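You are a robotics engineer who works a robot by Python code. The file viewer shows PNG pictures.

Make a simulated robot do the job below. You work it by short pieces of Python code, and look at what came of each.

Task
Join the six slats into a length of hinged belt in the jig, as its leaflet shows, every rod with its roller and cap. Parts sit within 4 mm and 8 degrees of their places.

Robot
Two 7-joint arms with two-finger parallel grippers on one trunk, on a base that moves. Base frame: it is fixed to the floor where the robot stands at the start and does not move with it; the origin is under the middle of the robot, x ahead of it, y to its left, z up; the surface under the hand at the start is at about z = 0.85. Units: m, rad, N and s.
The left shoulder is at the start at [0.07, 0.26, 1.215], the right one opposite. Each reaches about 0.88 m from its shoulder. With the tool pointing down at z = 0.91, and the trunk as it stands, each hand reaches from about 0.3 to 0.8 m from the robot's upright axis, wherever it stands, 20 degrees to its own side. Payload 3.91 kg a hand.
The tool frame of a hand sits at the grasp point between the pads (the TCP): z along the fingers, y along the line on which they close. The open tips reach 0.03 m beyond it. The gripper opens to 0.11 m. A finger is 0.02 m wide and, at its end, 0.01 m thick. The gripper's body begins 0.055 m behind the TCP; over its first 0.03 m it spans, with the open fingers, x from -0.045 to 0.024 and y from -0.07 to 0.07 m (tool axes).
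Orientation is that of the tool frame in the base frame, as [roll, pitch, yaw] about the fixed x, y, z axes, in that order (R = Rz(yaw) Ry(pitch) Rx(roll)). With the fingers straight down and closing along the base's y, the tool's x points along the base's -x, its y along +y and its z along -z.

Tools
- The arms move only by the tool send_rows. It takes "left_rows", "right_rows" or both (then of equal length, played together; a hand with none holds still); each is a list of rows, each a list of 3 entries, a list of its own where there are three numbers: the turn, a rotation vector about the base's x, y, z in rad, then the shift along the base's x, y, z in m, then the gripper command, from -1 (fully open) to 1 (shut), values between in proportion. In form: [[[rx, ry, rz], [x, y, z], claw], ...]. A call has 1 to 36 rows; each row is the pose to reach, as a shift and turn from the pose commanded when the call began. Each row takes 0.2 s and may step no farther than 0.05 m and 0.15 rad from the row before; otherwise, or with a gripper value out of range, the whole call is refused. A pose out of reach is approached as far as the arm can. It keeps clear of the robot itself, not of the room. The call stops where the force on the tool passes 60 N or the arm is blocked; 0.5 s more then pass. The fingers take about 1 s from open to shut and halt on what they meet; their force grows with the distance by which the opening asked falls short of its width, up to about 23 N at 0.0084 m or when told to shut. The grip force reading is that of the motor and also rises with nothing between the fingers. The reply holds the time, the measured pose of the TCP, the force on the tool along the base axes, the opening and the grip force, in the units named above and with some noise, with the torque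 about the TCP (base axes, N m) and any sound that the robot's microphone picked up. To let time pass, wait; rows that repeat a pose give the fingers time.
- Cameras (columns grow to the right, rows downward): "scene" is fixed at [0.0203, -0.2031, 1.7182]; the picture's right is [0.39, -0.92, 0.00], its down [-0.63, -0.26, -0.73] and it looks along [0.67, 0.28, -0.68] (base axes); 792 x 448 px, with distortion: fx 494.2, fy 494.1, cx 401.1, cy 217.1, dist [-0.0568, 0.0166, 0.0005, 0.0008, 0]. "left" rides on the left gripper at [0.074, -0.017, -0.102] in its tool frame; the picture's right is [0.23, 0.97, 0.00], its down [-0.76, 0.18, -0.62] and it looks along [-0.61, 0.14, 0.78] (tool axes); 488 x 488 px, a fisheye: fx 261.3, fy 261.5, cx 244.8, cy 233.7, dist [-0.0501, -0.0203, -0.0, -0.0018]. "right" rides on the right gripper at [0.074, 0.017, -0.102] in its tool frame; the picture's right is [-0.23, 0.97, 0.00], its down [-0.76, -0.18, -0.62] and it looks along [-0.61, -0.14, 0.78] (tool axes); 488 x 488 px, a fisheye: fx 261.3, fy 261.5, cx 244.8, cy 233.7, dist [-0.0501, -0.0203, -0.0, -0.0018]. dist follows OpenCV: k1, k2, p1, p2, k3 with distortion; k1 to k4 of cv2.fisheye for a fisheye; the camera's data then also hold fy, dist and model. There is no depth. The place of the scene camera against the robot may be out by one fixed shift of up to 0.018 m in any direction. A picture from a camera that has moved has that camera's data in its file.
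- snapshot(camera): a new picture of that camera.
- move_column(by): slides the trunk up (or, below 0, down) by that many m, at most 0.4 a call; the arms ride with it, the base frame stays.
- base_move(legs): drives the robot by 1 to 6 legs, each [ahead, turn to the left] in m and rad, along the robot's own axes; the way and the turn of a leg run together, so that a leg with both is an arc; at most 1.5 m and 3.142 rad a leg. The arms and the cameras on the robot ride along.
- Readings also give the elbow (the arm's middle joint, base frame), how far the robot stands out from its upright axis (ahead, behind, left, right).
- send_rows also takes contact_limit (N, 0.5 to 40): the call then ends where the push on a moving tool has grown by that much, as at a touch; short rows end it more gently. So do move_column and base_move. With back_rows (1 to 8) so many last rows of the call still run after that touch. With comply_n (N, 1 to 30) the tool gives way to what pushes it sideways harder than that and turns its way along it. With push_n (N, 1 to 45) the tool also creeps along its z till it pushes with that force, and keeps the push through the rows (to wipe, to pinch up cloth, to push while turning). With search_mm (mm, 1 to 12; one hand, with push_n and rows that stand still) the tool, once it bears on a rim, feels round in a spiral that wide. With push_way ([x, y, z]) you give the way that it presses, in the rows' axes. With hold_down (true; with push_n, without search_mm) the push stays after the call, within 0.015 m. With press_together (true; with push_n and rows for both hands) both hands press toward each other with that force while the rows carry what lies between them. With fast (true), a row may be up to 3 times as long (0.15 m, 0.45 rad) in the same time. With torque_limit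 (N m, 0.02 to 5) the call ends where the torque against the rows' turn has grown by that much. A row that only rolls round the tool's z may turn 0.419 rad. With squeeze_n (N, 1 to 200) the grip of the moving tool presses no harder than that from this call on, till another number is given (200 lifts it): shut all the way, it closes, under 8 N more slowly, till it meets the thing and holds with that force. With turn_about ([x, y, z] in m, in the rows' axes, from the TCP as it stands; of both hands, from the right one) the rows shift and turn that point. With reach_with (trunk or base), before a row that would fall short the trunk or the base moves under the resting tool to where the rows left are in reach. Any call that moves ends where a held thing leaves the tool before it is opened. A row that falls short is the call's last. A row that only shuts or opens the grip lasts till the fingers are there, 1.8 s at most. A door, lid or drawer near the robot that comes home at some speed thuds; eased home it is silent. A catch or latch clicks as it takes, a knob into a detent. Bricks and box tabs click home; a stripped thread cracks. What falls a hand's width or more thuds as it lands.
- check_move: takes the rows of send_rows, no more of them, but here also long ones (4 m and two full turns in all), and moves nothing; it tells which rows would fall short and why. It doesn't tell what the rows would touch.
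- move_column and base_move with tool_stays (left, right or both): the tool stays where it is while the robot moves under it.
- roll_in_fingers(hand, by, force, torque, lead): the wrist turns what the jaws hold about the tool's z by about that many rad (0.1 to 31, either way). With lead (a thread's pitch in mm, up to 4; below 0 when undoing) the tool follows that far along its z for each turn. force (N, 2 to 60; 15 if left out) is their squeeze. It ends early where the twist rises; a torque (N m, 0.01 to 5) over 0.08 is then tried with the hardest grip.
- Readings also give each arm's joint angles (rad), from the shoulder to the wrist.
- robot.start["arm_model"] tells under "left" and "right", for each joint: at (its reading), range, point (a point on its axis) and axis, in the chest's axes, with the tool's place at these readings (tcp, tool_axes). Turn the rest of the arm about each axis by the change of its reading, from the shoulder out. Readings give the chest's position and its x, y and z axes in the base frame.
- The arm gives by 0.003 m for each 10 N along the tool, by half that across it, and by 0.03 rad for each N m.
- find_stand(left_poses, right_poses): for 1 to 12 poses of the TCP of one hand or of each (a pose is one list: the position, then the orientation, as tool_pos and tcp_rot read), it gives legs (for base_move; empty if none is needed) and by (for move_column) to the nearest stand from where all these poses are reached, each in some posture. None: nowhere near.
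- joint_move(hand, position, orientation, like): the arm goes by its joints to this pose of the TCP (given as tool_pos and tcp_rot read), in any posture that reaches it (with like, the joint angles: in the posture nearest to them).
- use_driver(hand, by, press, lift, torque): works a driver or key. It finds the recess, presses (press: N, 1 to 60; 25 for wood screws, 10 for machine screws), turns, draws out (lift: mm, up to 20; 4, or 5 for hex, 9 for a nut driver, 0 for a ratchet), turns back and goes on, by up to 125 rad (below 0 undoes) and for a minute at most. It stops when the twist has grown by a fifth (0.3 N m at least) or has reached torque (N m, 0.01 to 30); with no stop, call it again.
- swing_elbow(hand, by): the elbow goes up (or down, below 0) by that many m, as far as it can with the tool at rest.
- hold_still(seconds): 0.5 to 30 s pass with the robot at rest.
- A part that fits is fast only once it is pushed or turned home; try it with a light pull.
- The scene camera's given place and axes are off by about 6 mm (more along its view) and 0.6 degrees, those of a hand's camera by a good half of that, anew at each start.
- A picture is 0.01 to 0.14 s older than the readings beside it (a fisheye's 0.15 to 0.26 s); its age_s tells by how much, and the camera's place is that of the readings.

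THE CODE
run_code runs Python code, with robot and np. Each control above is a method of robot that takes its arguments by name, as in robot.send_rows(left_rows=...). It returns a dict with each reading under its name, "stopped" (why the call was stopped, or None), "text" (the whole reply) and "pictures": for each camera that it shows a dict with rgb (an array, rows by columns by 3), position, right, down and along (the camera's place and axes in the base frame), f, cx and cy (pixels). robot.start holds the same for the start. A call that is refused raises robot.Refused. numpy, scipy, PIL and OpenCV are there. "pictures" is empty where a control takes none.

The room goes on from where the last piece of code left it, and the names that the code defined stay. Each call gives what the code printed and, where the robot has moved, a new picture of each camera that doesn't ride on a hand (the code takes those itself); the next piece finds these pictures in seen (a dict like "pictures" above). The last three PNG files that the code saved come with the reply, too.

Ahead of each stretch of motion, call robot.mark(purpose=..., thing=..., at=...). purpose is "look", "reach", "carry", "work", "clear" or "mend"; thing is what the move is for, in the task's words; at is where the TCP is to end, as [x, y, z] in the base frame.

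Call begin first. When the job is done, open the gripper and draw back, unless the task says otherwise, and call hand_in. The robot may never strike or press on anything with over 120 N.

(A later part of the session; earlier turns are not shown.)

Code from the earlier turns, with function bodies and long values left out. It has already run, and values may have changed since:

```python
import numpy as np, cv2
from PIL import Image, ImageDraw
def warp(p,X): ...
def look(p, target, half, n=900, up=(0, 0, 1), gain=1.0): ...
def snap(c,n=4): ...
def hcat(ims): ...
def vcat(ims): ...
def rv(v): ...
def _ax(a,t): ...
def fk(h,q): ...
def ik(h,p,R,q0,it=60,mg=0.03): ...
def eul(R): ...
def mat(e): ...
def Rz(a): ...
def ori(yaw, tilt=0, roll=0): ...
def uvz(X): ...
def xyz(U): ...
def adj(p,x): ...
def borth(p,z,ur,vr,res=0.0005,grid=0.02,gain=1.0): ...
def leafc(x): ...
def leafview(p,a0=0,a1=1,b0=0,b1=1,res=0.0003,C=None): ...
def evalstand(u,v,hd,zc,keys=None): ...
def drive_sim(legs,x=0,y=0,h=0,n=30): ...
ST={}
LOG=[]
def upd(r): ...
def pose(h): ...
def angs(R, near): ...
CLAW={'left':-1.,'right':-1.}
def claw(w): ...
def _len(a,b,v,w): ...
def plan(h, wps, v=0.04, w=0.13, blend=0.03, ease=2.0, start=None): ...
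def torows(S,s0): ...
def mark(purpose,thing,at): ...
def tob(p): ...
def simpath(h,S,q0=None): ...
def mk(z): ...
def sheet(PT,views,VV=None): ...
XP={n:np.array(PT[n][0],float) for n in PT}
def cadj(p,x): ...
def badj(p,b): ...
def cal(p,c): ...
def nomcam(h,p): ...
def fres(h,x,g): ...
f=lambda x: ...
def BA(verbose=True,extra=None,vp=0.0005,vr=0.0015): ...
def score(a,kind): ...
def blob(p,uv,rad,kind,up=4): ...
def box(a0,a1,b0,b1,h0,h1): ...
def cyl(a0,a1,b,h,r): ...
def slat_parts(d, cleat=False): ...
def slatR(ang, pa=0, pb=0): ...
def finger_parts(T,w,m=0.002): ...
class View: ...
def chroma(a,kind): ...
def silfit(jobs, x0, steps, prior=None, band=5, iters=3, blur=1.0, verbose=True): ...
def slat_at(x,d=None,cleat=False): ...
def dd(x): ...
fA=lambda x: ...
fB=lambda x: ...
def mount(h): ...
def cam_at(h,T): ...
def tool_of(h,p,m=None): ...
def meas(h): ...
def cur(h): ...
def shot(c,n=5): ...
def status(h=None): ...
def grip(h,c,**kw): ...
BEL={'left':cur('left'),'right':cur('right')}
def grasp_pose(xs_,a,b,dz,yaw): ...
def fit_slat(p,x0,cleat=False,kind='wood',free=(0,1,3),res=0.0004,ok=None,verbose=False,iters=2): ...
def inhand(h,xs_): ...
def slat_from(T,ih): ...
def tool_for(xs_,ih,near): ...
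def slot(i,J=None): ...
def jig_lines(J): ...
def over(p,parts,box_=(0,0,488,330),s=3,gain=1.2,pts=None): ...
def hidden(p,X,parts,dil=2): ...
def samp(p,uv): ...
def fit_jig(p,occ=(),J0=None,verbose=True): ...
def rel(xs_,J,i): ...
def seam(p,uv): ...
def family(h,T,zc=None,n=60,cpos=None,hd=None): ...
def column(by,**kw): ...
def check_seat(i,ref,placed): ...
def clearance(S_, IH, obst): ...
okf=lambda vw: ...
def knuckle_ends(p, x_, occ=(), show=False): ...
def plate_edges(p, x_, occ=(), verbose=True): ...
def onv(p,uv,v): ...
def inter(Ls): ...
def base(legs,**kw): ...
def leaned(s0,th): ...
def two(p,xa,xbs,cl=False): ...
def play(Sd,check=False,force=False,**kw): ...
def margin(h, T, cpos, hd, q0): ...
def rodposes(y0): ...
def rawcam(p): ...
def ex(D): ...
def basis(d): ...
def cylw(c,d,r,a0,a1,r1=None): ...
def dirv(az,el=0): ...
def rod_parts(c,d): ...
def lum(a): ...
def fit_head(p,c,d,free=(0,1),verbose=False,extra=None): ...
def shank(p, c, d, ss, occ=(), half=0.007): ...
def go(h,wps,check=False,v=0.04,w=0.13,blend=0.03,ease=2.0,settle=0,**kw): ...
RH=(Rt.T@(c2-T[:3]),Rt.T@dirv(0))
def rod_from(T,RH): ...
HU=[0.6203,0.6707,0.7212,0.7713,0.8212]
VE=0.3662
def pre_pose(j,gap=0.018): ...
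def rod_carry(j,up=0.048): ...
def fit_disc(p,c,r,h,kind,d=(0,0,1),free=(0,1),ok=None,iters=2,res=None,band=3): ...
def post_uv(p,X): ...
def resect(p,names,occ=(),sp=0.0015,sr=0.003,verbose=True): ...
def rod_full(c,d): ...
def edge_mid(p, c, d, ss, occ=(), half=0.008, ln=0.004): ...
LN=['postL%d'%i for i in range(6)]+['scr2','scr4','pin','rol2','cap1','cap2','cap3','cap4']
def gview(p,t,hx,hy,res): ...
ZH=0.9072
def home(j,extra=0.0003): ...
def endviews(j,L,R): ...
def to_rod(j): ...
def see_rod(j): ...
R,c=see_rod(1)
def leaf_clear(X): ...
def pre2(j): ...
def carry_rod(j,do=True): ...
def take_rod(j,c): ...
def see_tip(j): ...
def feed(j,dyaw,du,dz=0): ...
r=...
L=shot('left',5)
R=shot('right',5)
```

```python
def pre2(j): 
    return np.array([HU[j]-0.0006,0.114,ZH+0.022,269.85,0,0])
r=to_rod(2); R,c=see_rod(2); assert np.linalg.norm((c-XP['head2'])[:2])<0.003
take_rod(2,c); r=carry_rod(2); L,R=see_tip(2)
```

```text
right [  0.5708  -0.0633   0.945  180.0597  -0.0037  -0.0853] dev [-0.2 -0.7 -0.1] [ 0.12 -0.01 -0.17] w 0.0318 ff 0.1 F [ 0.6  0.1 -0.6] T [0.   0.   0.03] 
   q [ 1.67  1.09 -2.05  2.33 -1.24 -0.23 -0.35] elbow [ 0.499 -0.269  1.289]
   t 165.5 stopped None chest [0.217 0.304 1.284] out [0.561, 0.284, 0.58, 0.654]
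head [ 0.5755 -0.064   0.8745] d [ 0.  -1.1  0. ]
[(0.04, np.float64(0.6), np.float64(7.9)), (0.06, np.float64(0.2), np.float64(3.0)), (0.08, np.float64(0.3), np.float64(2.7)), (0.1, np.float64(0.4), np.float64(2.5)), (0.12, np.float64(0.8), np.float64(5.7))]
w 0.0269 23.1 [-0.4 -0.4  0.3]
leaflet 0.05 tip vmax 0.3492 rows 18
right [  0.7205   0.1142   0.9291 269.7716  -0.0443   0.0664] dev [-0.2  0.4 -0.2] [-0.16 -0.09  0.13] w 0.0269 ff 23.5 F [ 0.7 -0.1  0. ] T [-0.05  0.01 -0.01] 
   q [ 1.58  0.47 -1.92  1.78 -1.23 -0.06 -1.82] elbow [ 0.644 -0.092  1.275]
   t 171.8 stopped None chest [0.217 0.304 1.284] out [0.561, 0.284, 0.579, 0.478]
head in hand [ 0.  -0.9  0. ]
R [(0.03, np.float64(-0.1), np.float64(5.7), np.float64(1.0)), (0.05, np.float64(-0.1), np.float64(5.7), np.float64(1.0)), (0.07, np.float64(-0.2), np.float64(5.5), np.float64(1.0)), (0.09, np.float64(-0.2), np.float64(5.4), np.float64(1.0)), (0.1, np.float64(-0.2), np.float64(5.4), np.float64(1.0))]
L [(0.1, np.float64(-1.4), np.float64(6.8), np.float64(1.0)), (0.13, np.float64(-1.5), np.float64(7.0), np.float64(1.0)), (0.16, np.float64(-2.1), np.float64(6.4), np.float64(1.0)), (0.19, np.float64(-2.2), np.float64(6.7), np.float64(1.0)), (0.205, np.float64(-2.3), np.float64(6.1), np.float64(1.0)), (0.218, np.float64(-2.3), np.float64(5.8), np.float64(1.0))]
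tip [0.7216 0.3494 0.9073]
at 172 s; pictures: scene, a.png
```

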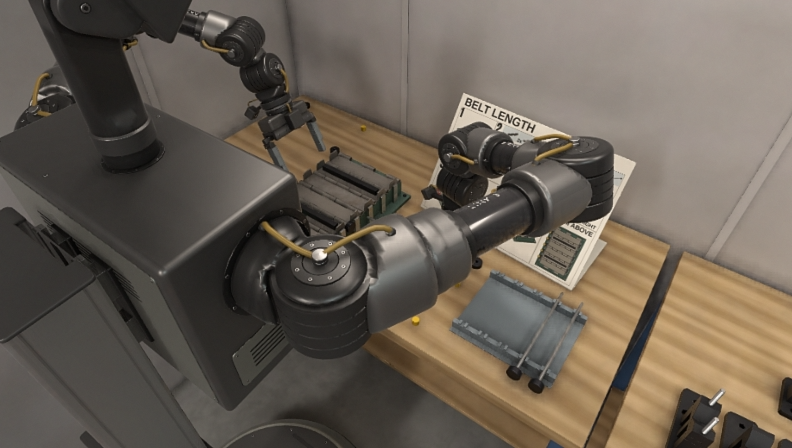

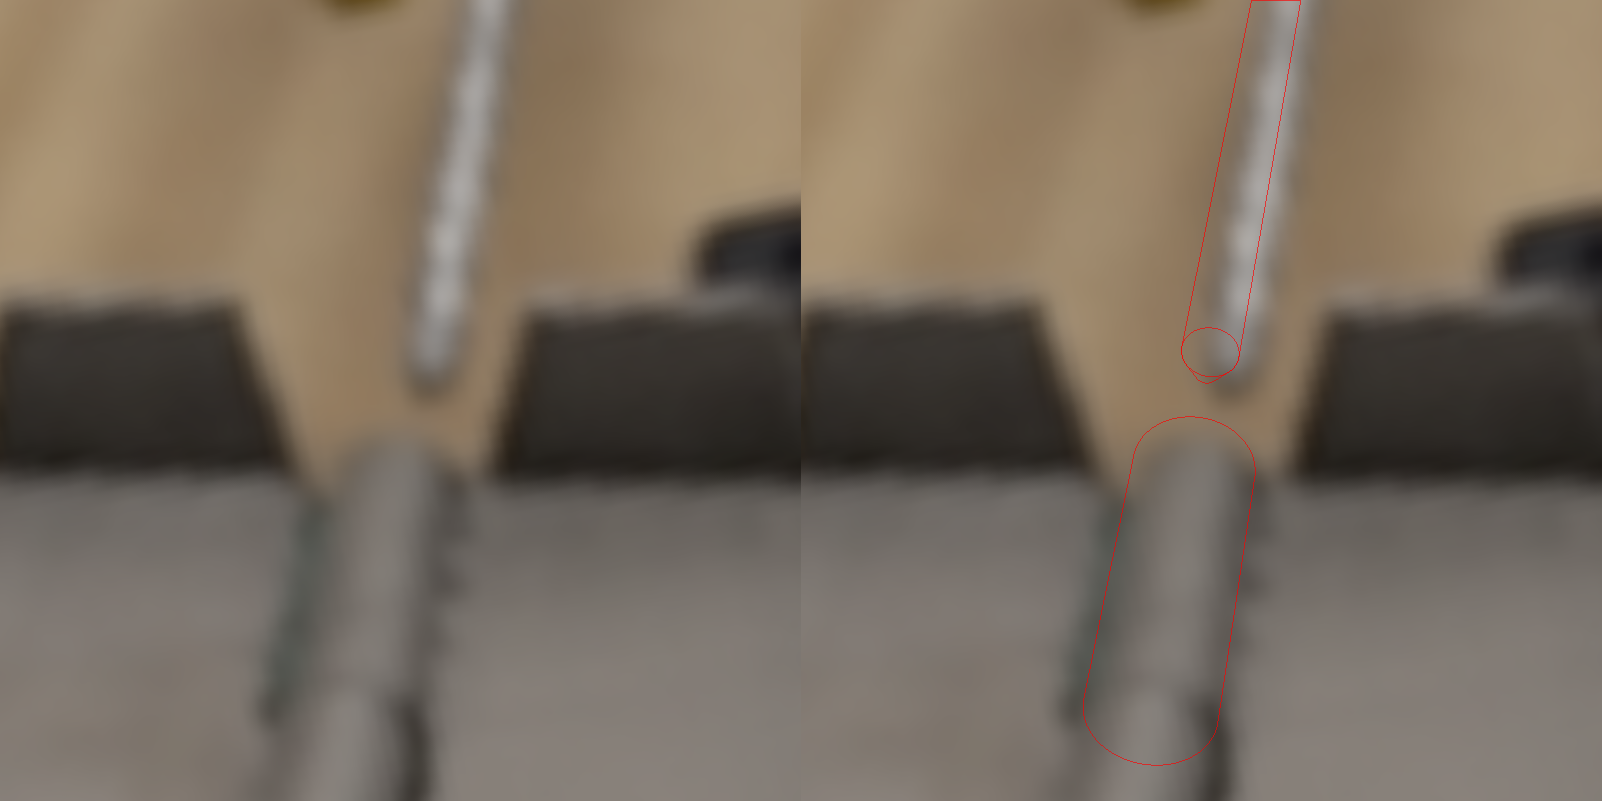

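```python
r=feed(2,-0.24,0.0002)
if not r['stopped']:
    r=home(2,-0.0008)
L=shot('left',5); R=shot('right',5); endviews(2,L,R).save('a.png')
```

```text
right [  0.7211   0.3455   0.9291 269.5316  -0.0443   0.0664] dev [ 0.4  0.4 -0.1] [-0.05  0.07  0.04] w 0.0269 ff 22.7 F [-0.3  0.7 -0.7] T [-0.02 -0.02 -0.06] 
   q [ 1.54 -0.12 -1.87  1.31 -1.28  0.04 -1.66] elbow [0.663 0.127 1.262]
   t 181.9 stopped None chest [0.217 0.304 1.284] out [0.563, 0.284, 0.58, 0.323]
right [  0.7211   0.3447   0.9291 269.5316  -0.0443   0.0664] dev [ 0.  -1.6  0.3] [-0.04  0.04 -0.07] w 0.0148 ff 0.2 F [-0.2 -1.8  0.7] T [-0.03 -0.02  0.06] 
   q [ 1.54 -0.12 -1.87  1.32 -1.28  0.04 -1.67] elbow [0.662 0.131 1.263]
   t 185.3 stopped None chest [0.215 0.304 1.283] out [0.563, 0.284, 0.579, 0.324]
at 185 s; pictures: scene, a.png
```

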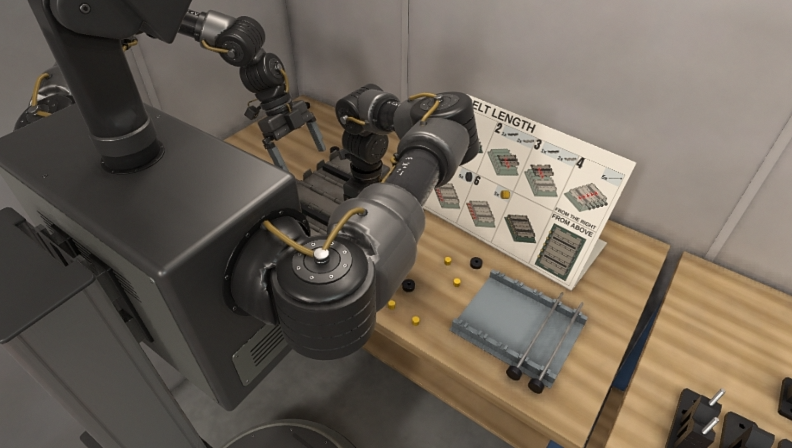

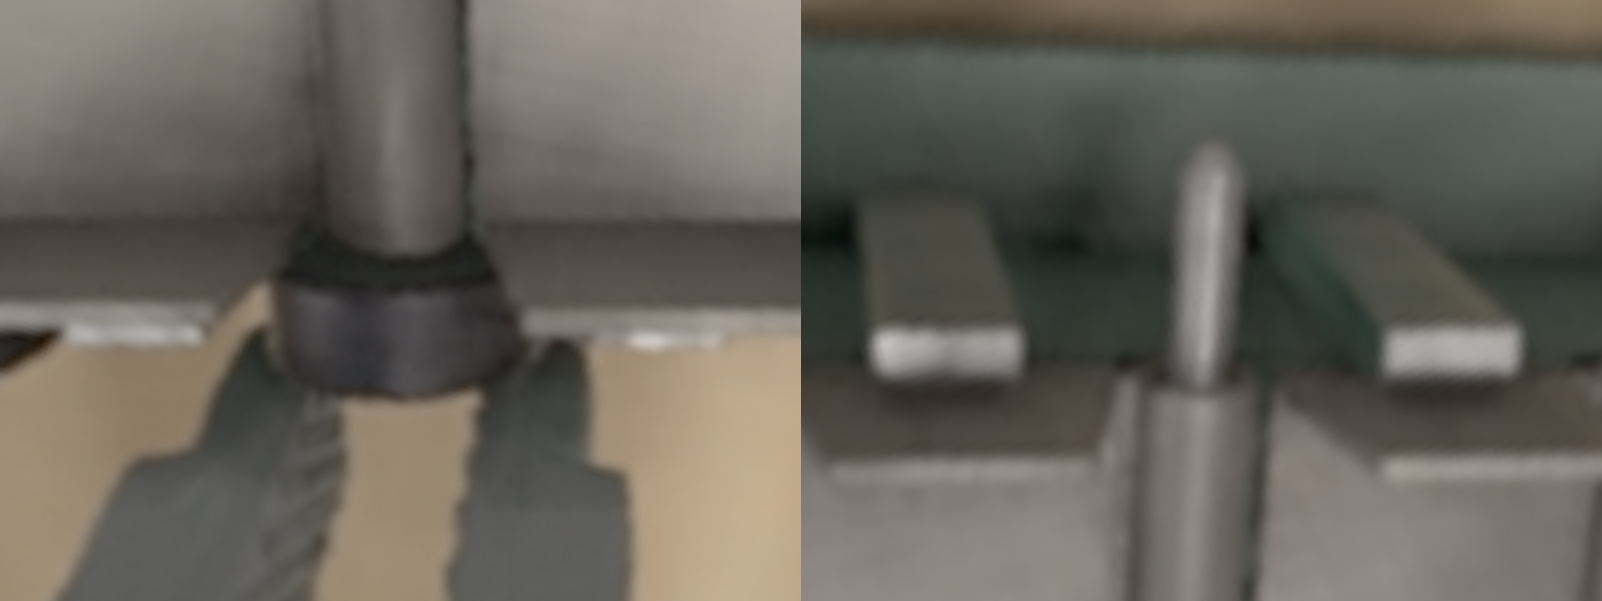

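```python
def pre2(j): 
    return np.array([HU[j]-0.0005,0.114,ZH+0.022,269.7,0,0])
XP['head3'][1]-=0.001; XP['head4'][1]-=0.0018
r=to_rod(3); R,c=see_rod(3); assert np.linalg.norm((c-XP['head3'])[:2])<0.003
take_rod(3,c); r=carry_rod(3); L,R=see_tip(3)
for j in (3,4):
    E=pre2(j); E[1]=0.3455
    print(j,go('right',[np.r_[pre2(j),1],np.r_[E,1]],check=True)['text'][:400])
```

```text
right [  0.571   -0.1084   0.9453 180.0507   0.0063  -0.17  ] dev [ 0.4 -0.6  0.5] [ 0.1   0.01 -0.34] w 0.0326 ff 0.0 F [ 0.5 -0.2  0. ] T [ 0.01 -0.02  0.03] 
   q [ 1.7   1.22 -2.07  2.26 -1.24 -0.2  -0.55] elbow [ 0.457 -0.296  1.289]
   t 188.8 stopped None chest [0.216 0.304 1.285] out [0.561, 0.284, 0.58, 0.68]
head [ 0.5754 -0.1092  0.8745] d [-0.  -1.1  0. ]
[(0.04, np.float64(0.6), np.float64(8.0)), (0.06, np.float64(0.2), np.float64(3.0)), (0.08, np.float64(0.3), np.float64(2.8)), (0.1, np.float64(0.4), np.float64(2.5)), (0.12, np.float64(0.9), np.float64(5.5))]
w 0.0269 23.1 [-0.6 -0.7  0.4]
leaflet 0.047 tip vmax 0.3492 rows 18
right [  0.7711   0.1138   0.9295 269.5976  -0.047    0.0584] dev [ 0.6 -0.4  0.5] [-0.2  -0.09  0.12] w 0.0269 ff 23.0 F [-0.3  0.2 -1.1] T [-0.03  0.   -0.03] 
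   q [ 1.64  0.39 -2.05  1.57 -1.12  0.07 -1.93] elbow [ 0.653 -0.065  1.295]
   t 194.6 stopped None chest [0.215 0.303 1.282] out [0.608, 0.284, 0.579, 0.457]
head in hand [ 0.2 -1.   0. ]
R [(0.05, np.float64(0.3), np.float64(5.9), np.float64(1.0)), (0.07, np.float64(0.4), np.float64(5.7), np.float64(1.0)), (0.09, np.float64(0.5), np.float64(5.5), np.float64(1.0)), (0.1, np.float64(0.6), np.float64(5.4), np.float64(1.0))]
L [(0.13, np.float64(-0.1), np.float64(6.8), np.float64(1.0)), (0.16, np.float64(0.1), np.float64(6.4), np.float64(1.0)), (0.19, np.float64(0.2), np.float64(6.1), np.float64(1.0)), (0.205, np.float64(0.5), np.float64(6.2), np.float64(1.0))]
tip [0.773  0.349  0.9077]
3 every row is in reach
4 every row is in reach
at 195 s; pictures: scene, a.png
```

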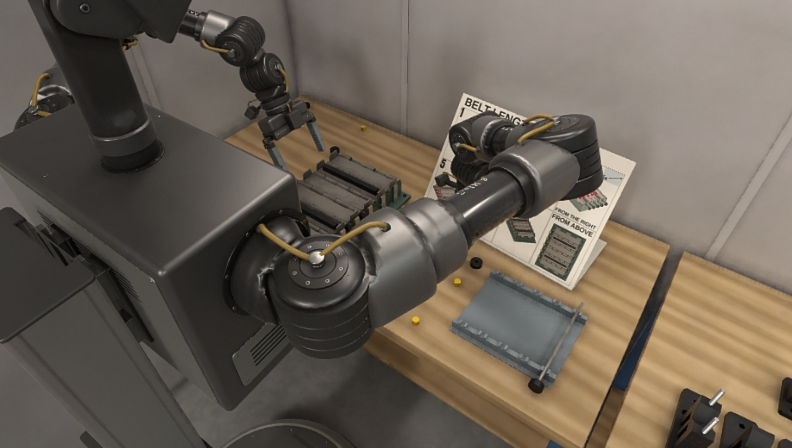

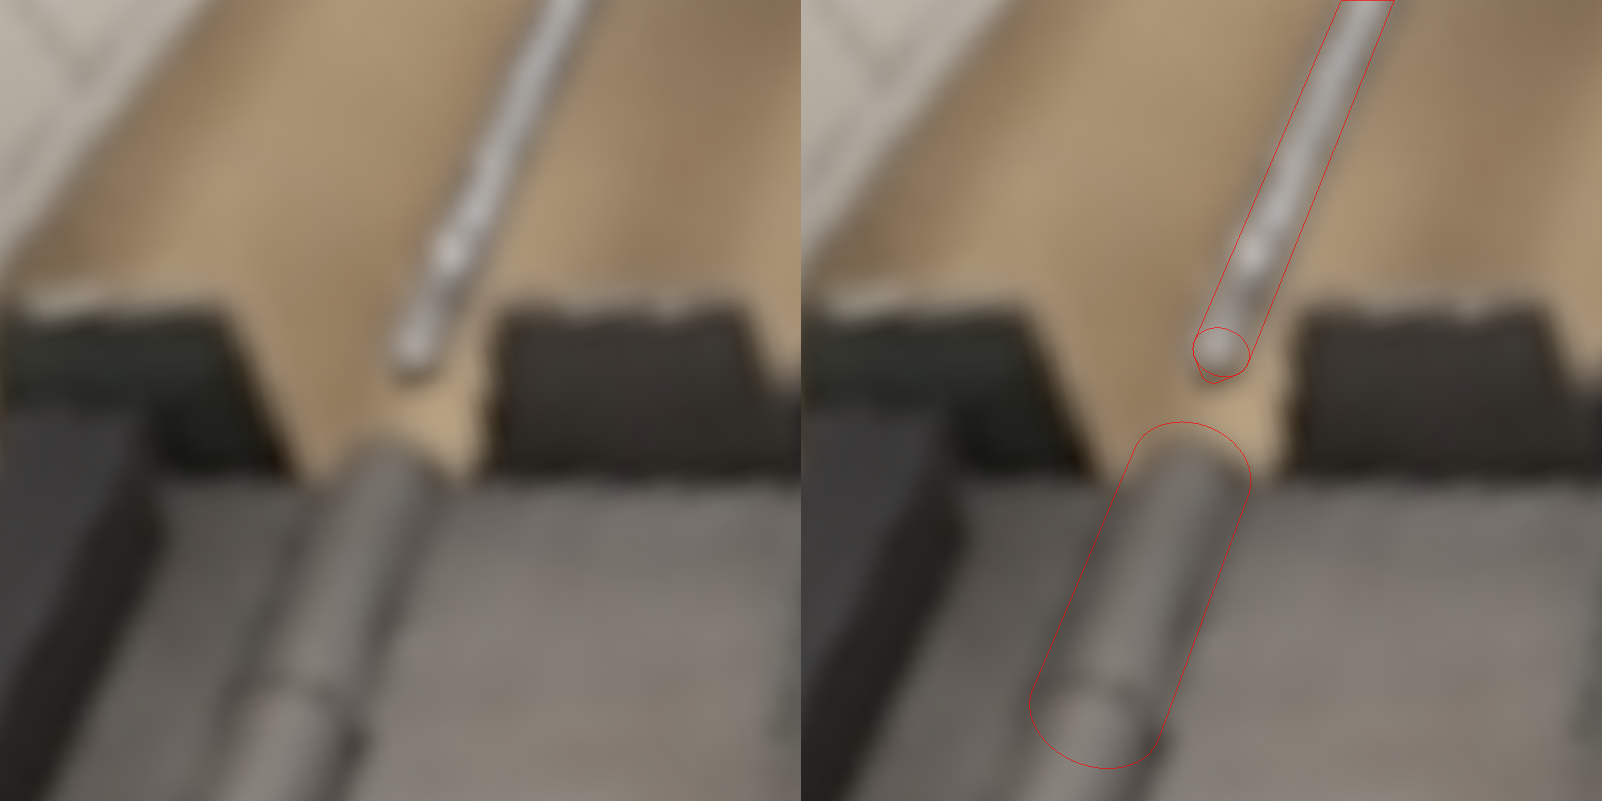

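```python
r=feed(3,0.43,-0.0003,-0.0004)
if not r['stopped']:
    r=home(3,-0.0008)
L=shot('left',5); R=shot('right',5); endviews(3,L,R).save('a.png')
```

```text
right [  0.7712   0.3455   0.9291 270.0276  -0.047    0.0584] dev [-0.3  0.2 -0.3] [-0.11  0.07  0.03] w 0.0269 ff 22.7 F [ 0.9  0.  -1.5] T [-0.05  0.05 -0.07] 
   q [ 1.58 -0.2  -2.    1.07 -1.19  0.21 -1.82] elbow [0.655 0.155 1.276]
   t 204.9 stopped None chest [0.215 0.303 1.282] out [0.613, 0.284, 0.579, 0.327]
STOPPED stopped in row 5 (right hand): the force on the tool changed by as much as was asked; the commanded pose now lies on the row's line, as far along as the tool got
stopped in row 5 (right hand): the force on the tool changed by as much as was asked; the commanded pose now lies on the row's line, as far along as the tool got
right [  0.771    0.3427   0.9286 269.8483   0.0615   0.1038] dev [-0.2 -2.  -0.4] [-0.18  0.11  0.05] w 0.0148 ff 0.0 F [ 0.7 -0.7 -1.2] T [-0.04  0.    0.  ] 
   q [ 1.58 -0.19 -2.    1.08 -1.19  0.21 -1.82] elbow [0.655 0.149 1.273]
   t 208.7 stopped stopped in row 5 (right hand): the force on the tool changed by as much as was asked; the commanded pose now lies on the row's line, as far along as the tool got chest [0.215 0.303 1.282] out [0.613, 0.284, 0.579, 0.327]
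at 209 s; pictures: scene, a.png
```

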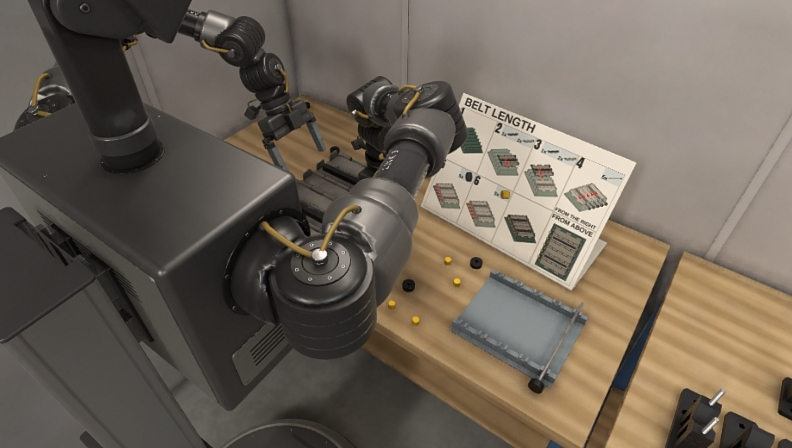

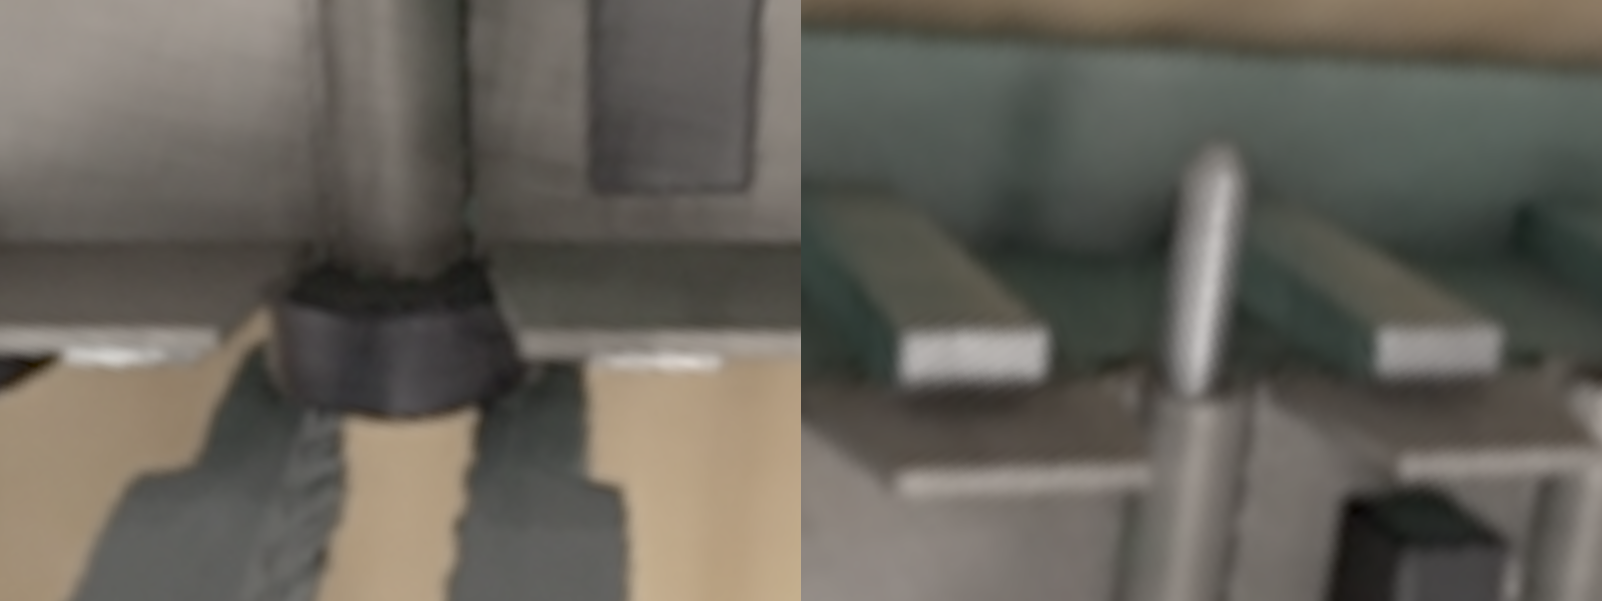

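```python
def pre2(j): 
    return np.array([HU[j]-0.0005,0.114,ZH+0.022,269.8,0,0])
XP['head4'][1]=-0.1535
r=to_rod(4); R,c=see_rod(4); assert np.linalg.norm((c-XP['head4'])[:2])<0.003
take_rod(4,c); r=carry_rod(4); L,R=see_tip(4)
E=cur('right'); E[1]=0.3455
print(go('right',[np.r_[E,1]],check=True)['text'][:400])
```

```text
right [  0.571   -0.1533   0.945  179.9562   0.1755  -0.1341] dev [ 1.1  0.5 -0. ] [-0.09  0.35 -0.27] w 0.0316 ff 0.0 F [-0.3 -0.2 -0.1] T [-0.01 -0.03  0.01] 
   q [ 1.72  1.32 -2.08  2.17 -1.25 -0.16 -0.74] elbow [ 0.422 -0.315  1.289]
   t 212.3 stopped None chest [0.214 0.303 1.287] out [0.561, 0.284, 0.579, 0.695]
head [ 0.5749 -0.1543  0.8745] d [-0.2 -0.8  0. ]
[(0.04, np.float64(0.7), np.float64(8.0)), (0.06, np.float64(0.5), np.float64(3.1)), (0.08, np.float64(0.6), np.float64(2.8)), (0.1, np.float64(0.7), np.float64(2.6)), (0.12, np.float64(1.7), np.float64(4.0))]
w 0.027 23.1 [0.6 2.3 0.5]
leaflet 0.058 tip vmax 0.3492 rows 20
right [  0.8207   0.1143   0.9298 269.8654  -0.1194   0.0763] dev [-0.1  0.5  1.2] [ 0.13 -0.24  0.15] w 0.0269 ff 22.8 F [ 0.5  0.5 -1.5] T [-0.07 -0.03 -0.02] 
   q [ 1.61  0.32 -2.02  1.3  -1.15  0.15 -2.11] elbow [ 0.663 -0.038  1.285]
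   t 218.8 stopped None chest [0.215 0.304 1.285] out [0.657, 0.284, 0.579, 0.434]
head in hand [ 0.1 -0.3  0. ]
R [(0.03, np.float64(-0.1), np.float64(5.7), np.float64(1.0)), (0.05, np.float64(-0.1), np.float64(5.7), np.float64(1.0)), (0.07, np.float64(0.0), np.float64(5.7), np.float64(1.0)), (0.09, np.float64(-0.1), np.float64(5.5), np.float64(1.0)), (0.1, np.float64(-0.1), np.float64(5.5), np.float64(1.0))]
L []
tip [0.8214 0.3495 0.9083]
every row is in reach
at 219 s; pictures: scene, a.png
```

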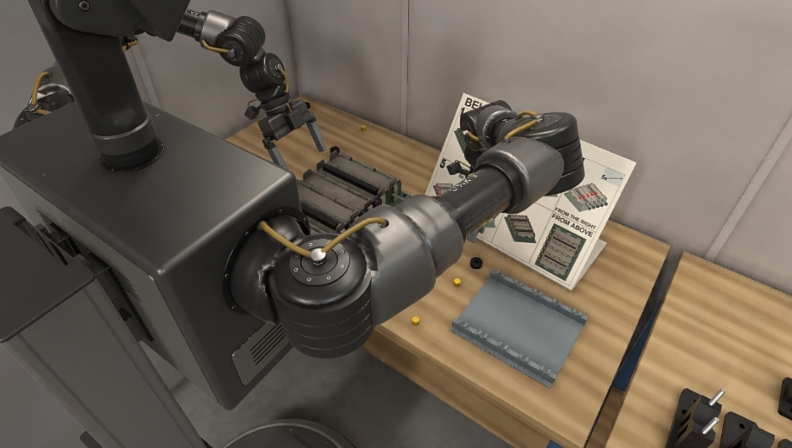

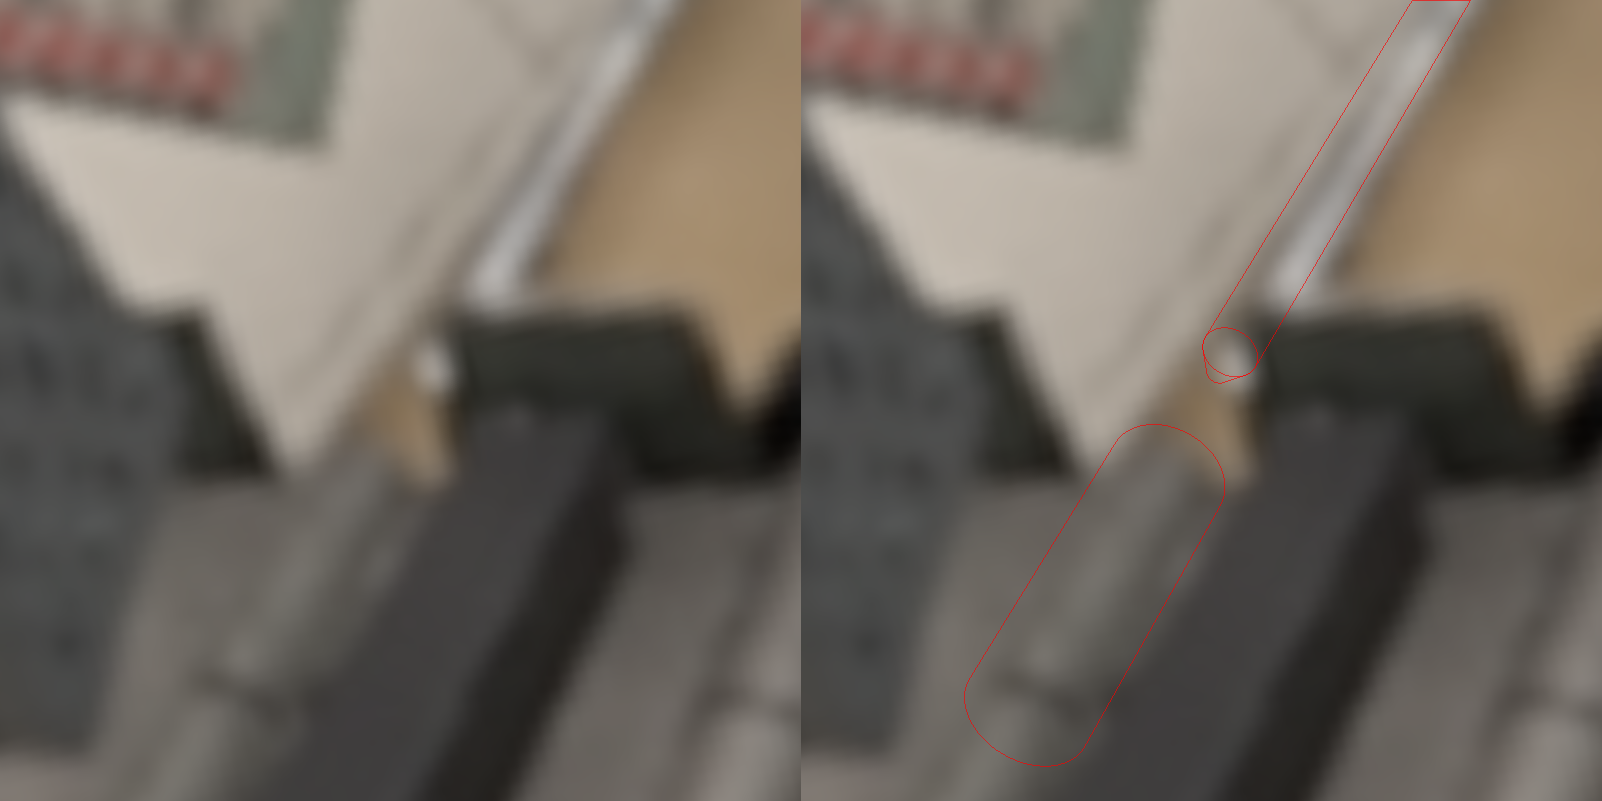

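```python
r=feed(4,-0.2,0.0,-0.0004)
if not r['stopped']:
    r=home(4,-0.001)
L=shot('left',5); R=shot('right',5); endviews(4,L,R).save('a.png')
hcat([Image.fromarray(np.uint8(L['rgb'].clip(0,255))).resize((800,800),Image.BICUBIC),Image.fromarray(np.uint8(R['rgb'].clip(0,255))).resize((800,800),Image.BICUBIC)]).save('b.png')
```

```text
right [  0.8211   0.3455   0.9294 269.6654  -0.1194   0.0763] dev [-0.8  1.1 -0.3] [-0.22  0.05  0.07] w 0.0269 ff 23.0 F [ 1.6  0.3 -0.7] T [-0.1  -0.03 -0.14] 
   q [ 1.54 -0.32 -2.11  0.65 -1.2   0.38 -2.05] elbow [0.637 0.197 1.259]
   t 228.9 stopped None chest [0.216 0.303 1.286] out [0.662, 0.284, 0.58, 0.332]
STOPPED stopped in row 5 (right hand): the force on the tool changed by as much as was asked; the commanded pose now lies on the row's line, as far along as the tool got
stopped in row 5 (right hand): the force on the tool changed by as much as was asked; the commanded pose now lies on the row's line, as far along as the tool got
right [  0.8206   0.3426   0.929  269.5672  -0.0536   0.1867] dev [-0.5 -1.9 -0.4] [-0.1   0.07  0.11] w 0.0147 ff 0.0 F [-0.5 -0.2 -0.8] T [-0.02 -0.02  0.  ] 
   q [ 1.54 -0.31 -2.1   0.67 -1.2   0.38 -2.05] elbow [0.639 0.193 1.259]
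   t 232.9 stopped stopped in row 5 (right hand): the force on the tool changed by as much as was asked; the commanded pose now lies on the row's line, as far along as the tool got chest [0.216 0.302 1.286] out [0.662, 0.284, 0.58, 0.332]
at 233 s; pictures: scene, a.png, b.png
```

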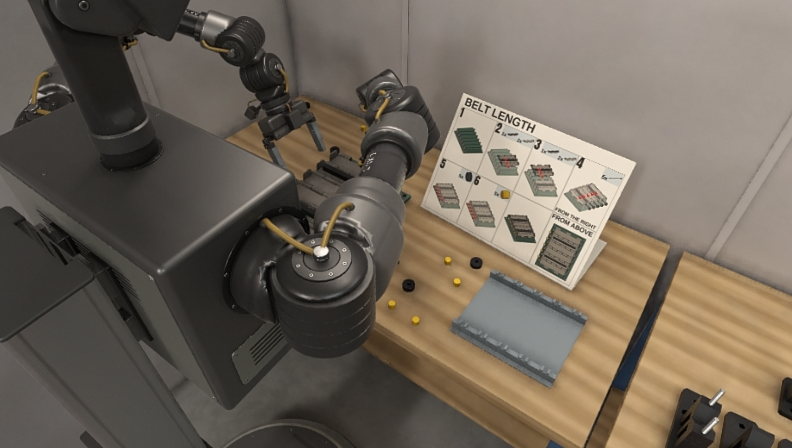

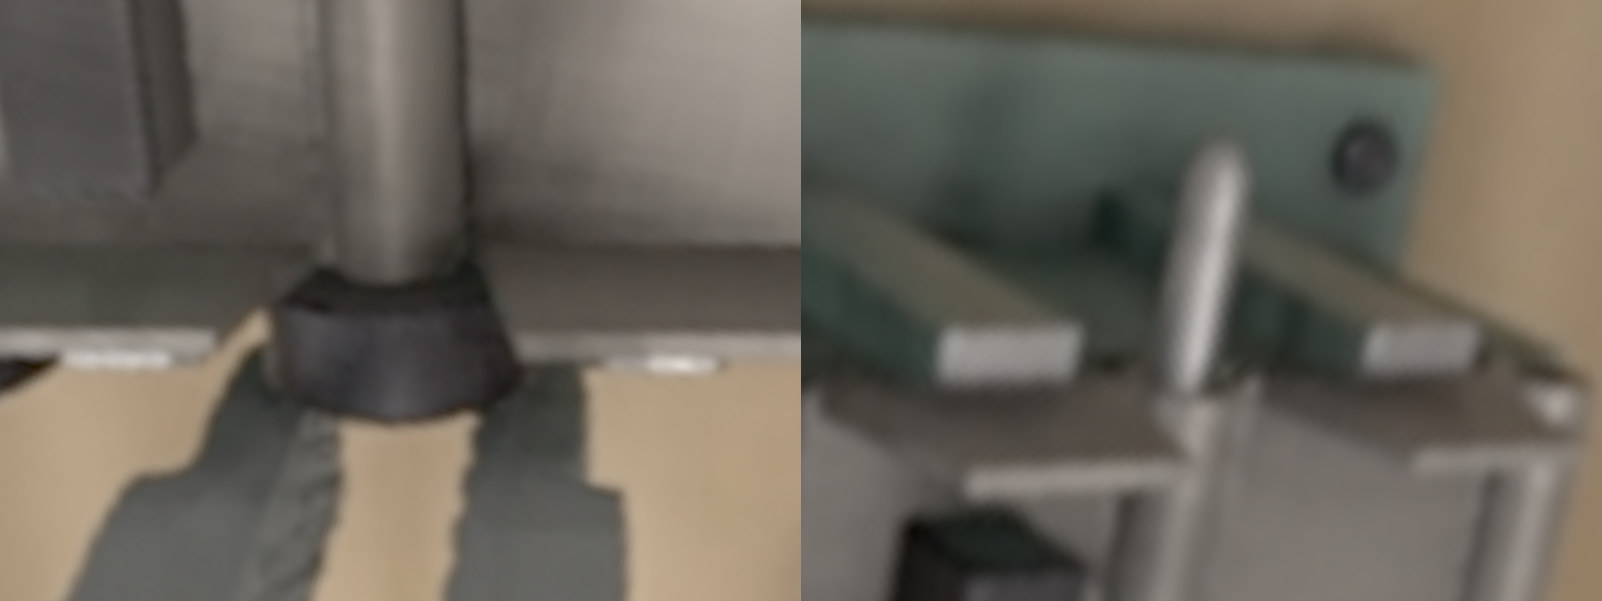

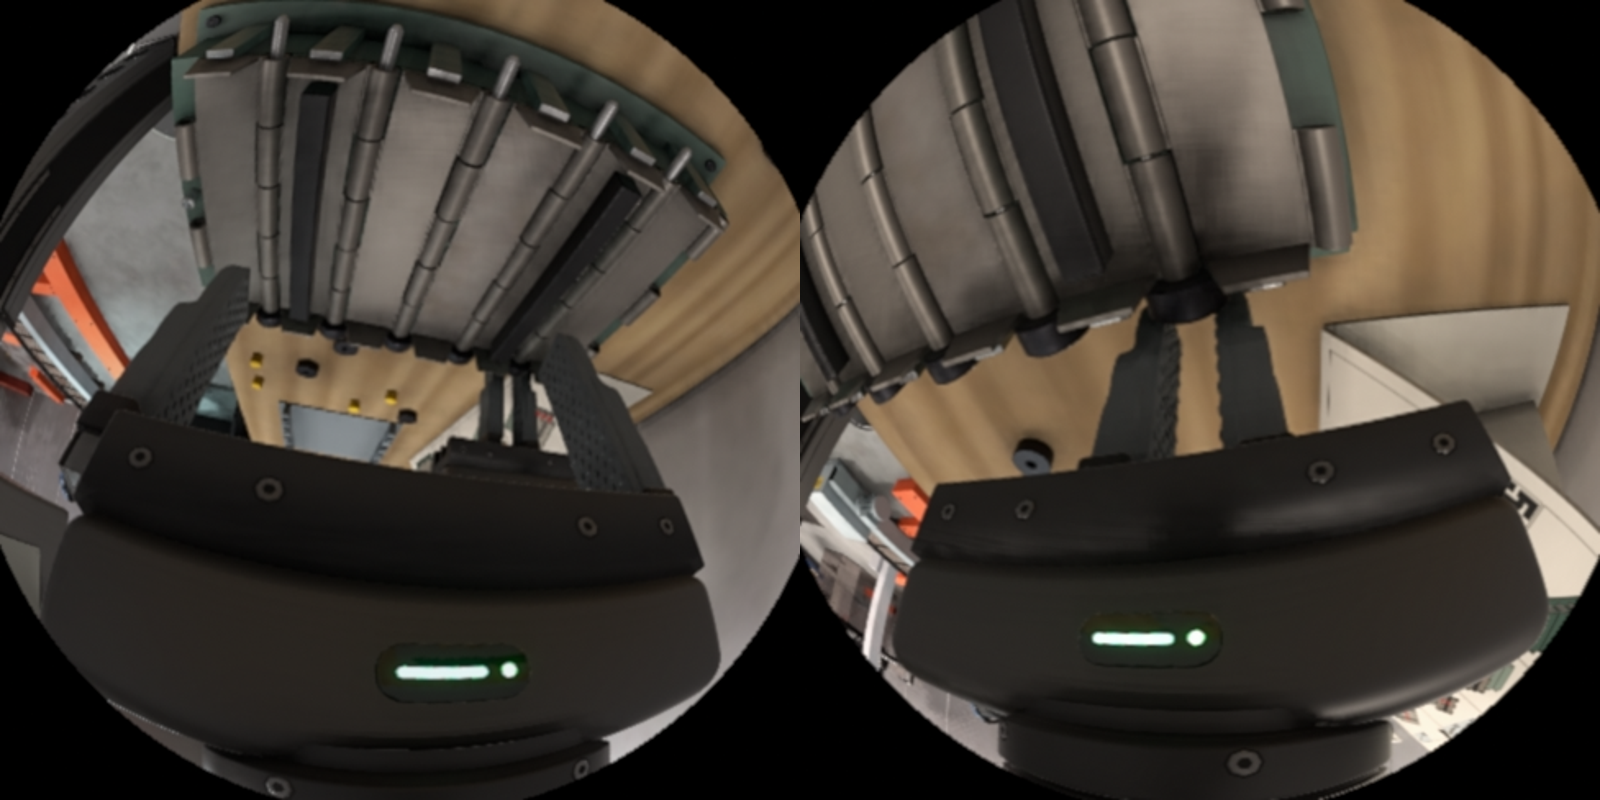

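```python
import time
L=shot('left',10); L11=resect(L,LN,occ=finger_parts(L['tool'],L['w'])); print(L11['tool'],BEL['left'])
ims=[]; TIP=[]
for j in range(5):
    c0=np.array([HU[j]+0.0003,0.5905,0.9063]); vw=View(L11,c0-[0,0.01,0],0.012,0.02,0.00008,ax=(1,0,0))
    def parts(y): 
        c=np.array([y[0],y[1],0.9063]); return [cylw(c,(0,1,0),0.003,-0.022,-0.0045),cylw(c,(0,1,0),0.003,-0.0045,0,0.0012)]
    a=vw.img.clip(0,255); sc=(a[...,0]-a[...,1])/(a.sum(-1)+30)*10
    ok=vw.mask([cylw(c0,(0,1,0),0.007,-0.016,0.006)],1)>0.5
    y=silfit([(vw,parts,sc,ok)],c0[:2],[1e-4]*2,iters=3,band=3,verbose=False); TIP.append(np.r_[y,0.9063]); ims.append(vw.show(parts(y),gain=1.6))
TIP=np.array(TIP); print(TIP); hcat(ims).save('a.png')
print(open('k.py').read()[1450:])
for l in LOG[-60::6]: print(np.round(l['right_joint angles'],2),np.round(l['left_joint angles'],2),round(l['chest position'][2],3))
```

```text
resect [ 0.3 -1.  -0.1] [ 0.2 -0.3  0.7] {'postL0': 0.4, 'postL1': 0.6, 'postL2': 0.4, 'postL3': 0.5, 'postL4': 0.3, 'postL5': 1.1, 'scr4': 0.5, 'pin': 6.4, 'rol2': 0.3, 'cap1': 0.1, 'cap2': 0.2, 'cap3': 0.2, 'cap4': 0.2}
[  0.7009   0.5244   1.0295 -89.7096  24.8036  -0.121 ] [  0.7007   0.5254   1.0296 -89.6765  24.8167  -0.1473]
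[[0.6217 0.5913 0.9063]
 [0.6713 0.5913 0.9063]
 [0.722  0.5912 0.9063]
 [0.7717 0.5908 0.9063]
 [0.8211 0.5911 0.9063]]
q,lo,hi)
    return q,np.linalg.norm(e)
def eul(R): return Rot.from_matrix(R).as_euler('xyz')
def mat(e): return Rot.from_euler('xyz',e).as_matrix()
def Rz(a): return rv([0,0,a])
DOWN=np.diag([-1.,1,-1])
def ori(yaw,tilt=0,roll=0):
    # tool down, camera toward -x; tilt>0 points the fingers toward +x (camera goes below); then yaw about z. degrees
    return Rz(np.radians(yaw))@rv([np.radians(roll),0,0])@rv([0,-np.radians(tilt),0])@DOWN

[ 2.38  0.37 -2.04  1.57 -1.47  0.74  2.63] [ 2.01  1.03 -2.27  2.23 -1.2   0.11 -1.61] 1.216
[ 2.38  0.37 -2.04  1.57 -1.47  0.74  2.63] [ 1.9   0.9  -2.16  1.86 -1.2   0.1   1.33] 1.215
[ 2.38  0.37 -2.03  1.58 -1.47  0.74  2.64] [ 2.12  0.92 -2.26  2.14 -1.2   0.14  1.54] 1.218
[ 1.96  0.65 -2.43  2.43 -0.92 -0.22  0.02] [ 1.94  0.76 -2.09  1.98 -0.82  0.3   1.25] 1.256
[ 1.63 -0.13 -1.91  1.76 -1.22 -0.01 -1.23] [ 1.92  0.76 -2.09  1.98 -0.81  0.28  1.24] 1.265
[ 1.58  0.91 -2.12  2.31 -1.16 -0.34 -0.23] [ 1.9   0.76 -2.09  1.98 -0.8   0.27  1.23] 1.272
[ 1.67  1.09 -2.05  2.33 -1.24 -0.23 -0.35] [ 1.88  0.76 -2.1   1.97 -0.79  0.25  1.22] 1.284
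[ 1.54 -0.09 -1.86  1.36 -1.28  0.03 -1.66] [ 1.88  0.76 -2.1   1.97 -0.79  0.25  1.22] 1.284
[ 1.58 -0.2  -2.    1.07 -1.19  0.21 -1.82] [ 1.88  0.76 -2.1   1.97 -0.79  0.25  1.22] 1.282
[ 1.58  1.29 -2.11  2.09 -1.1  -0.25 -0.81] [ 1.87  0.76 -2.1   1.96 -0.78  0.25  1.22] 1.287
at 233 s; pictures: a.png
```

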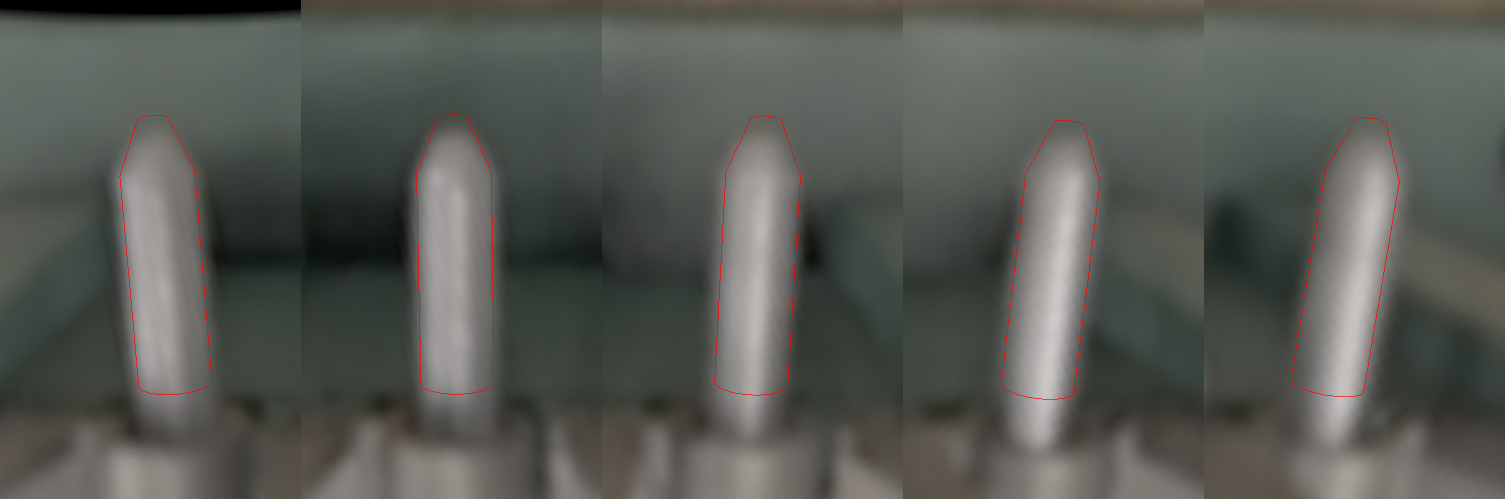

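```python
def place_pose(j,gap=0.0,kind='rol'):
    return np.array([TIP[j][0],0.591+gap+0.024,0.9063+0.0144,-90,45,0])
f=family('left',place_pose(0)); print(type(f),len(f)); print(f[0] if len(f) else None)
print(margin('left',place_pose(0),uvz(ST['chest position']),1.4,ST['left_joint angles']))
print(uvz(ST['chest position']),np.degrees(ST['robot x, y, heading'][2])+12.6)
import dis
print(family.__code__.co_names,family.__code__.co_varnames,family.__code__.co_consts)
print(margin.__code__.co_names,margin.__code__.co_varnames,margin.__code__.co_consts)
```

```text
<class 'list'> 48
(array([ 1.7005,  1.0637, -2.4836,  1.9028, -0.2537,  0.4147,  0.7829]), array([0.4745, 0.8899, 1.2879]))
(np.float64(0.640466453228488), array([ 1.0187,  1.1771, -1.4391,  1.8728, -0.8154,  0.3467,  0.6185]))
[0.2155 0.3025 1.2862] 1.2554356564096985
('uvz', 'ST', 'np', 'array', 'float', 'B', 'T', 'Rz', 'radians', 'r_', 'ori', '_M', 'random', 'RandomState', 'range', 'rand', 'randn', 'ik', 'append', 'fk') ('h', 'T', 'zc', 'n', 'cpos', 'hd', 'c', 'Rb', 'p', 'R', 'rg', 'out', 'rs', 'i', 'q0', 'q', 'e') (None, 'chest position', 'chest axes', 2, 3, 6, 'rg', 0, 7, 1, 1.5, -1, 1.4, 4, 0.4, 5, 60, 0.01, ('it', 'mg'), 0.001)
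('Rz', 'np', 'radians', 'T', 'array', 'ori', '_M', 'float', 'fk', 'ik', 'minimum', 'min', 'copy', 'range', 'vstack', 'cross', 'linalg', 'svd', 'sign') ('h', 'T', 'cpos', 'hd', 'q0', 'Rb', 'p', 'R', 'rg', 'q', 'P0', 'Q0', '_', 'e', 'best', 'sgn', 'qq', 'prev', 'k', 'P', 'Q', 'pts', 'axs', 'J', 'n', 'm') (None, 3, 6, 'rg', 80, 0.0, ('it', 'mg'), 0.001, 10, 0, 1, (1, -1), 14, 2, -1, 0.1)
at 233 s; pictures: none, as the robot has not moved
```

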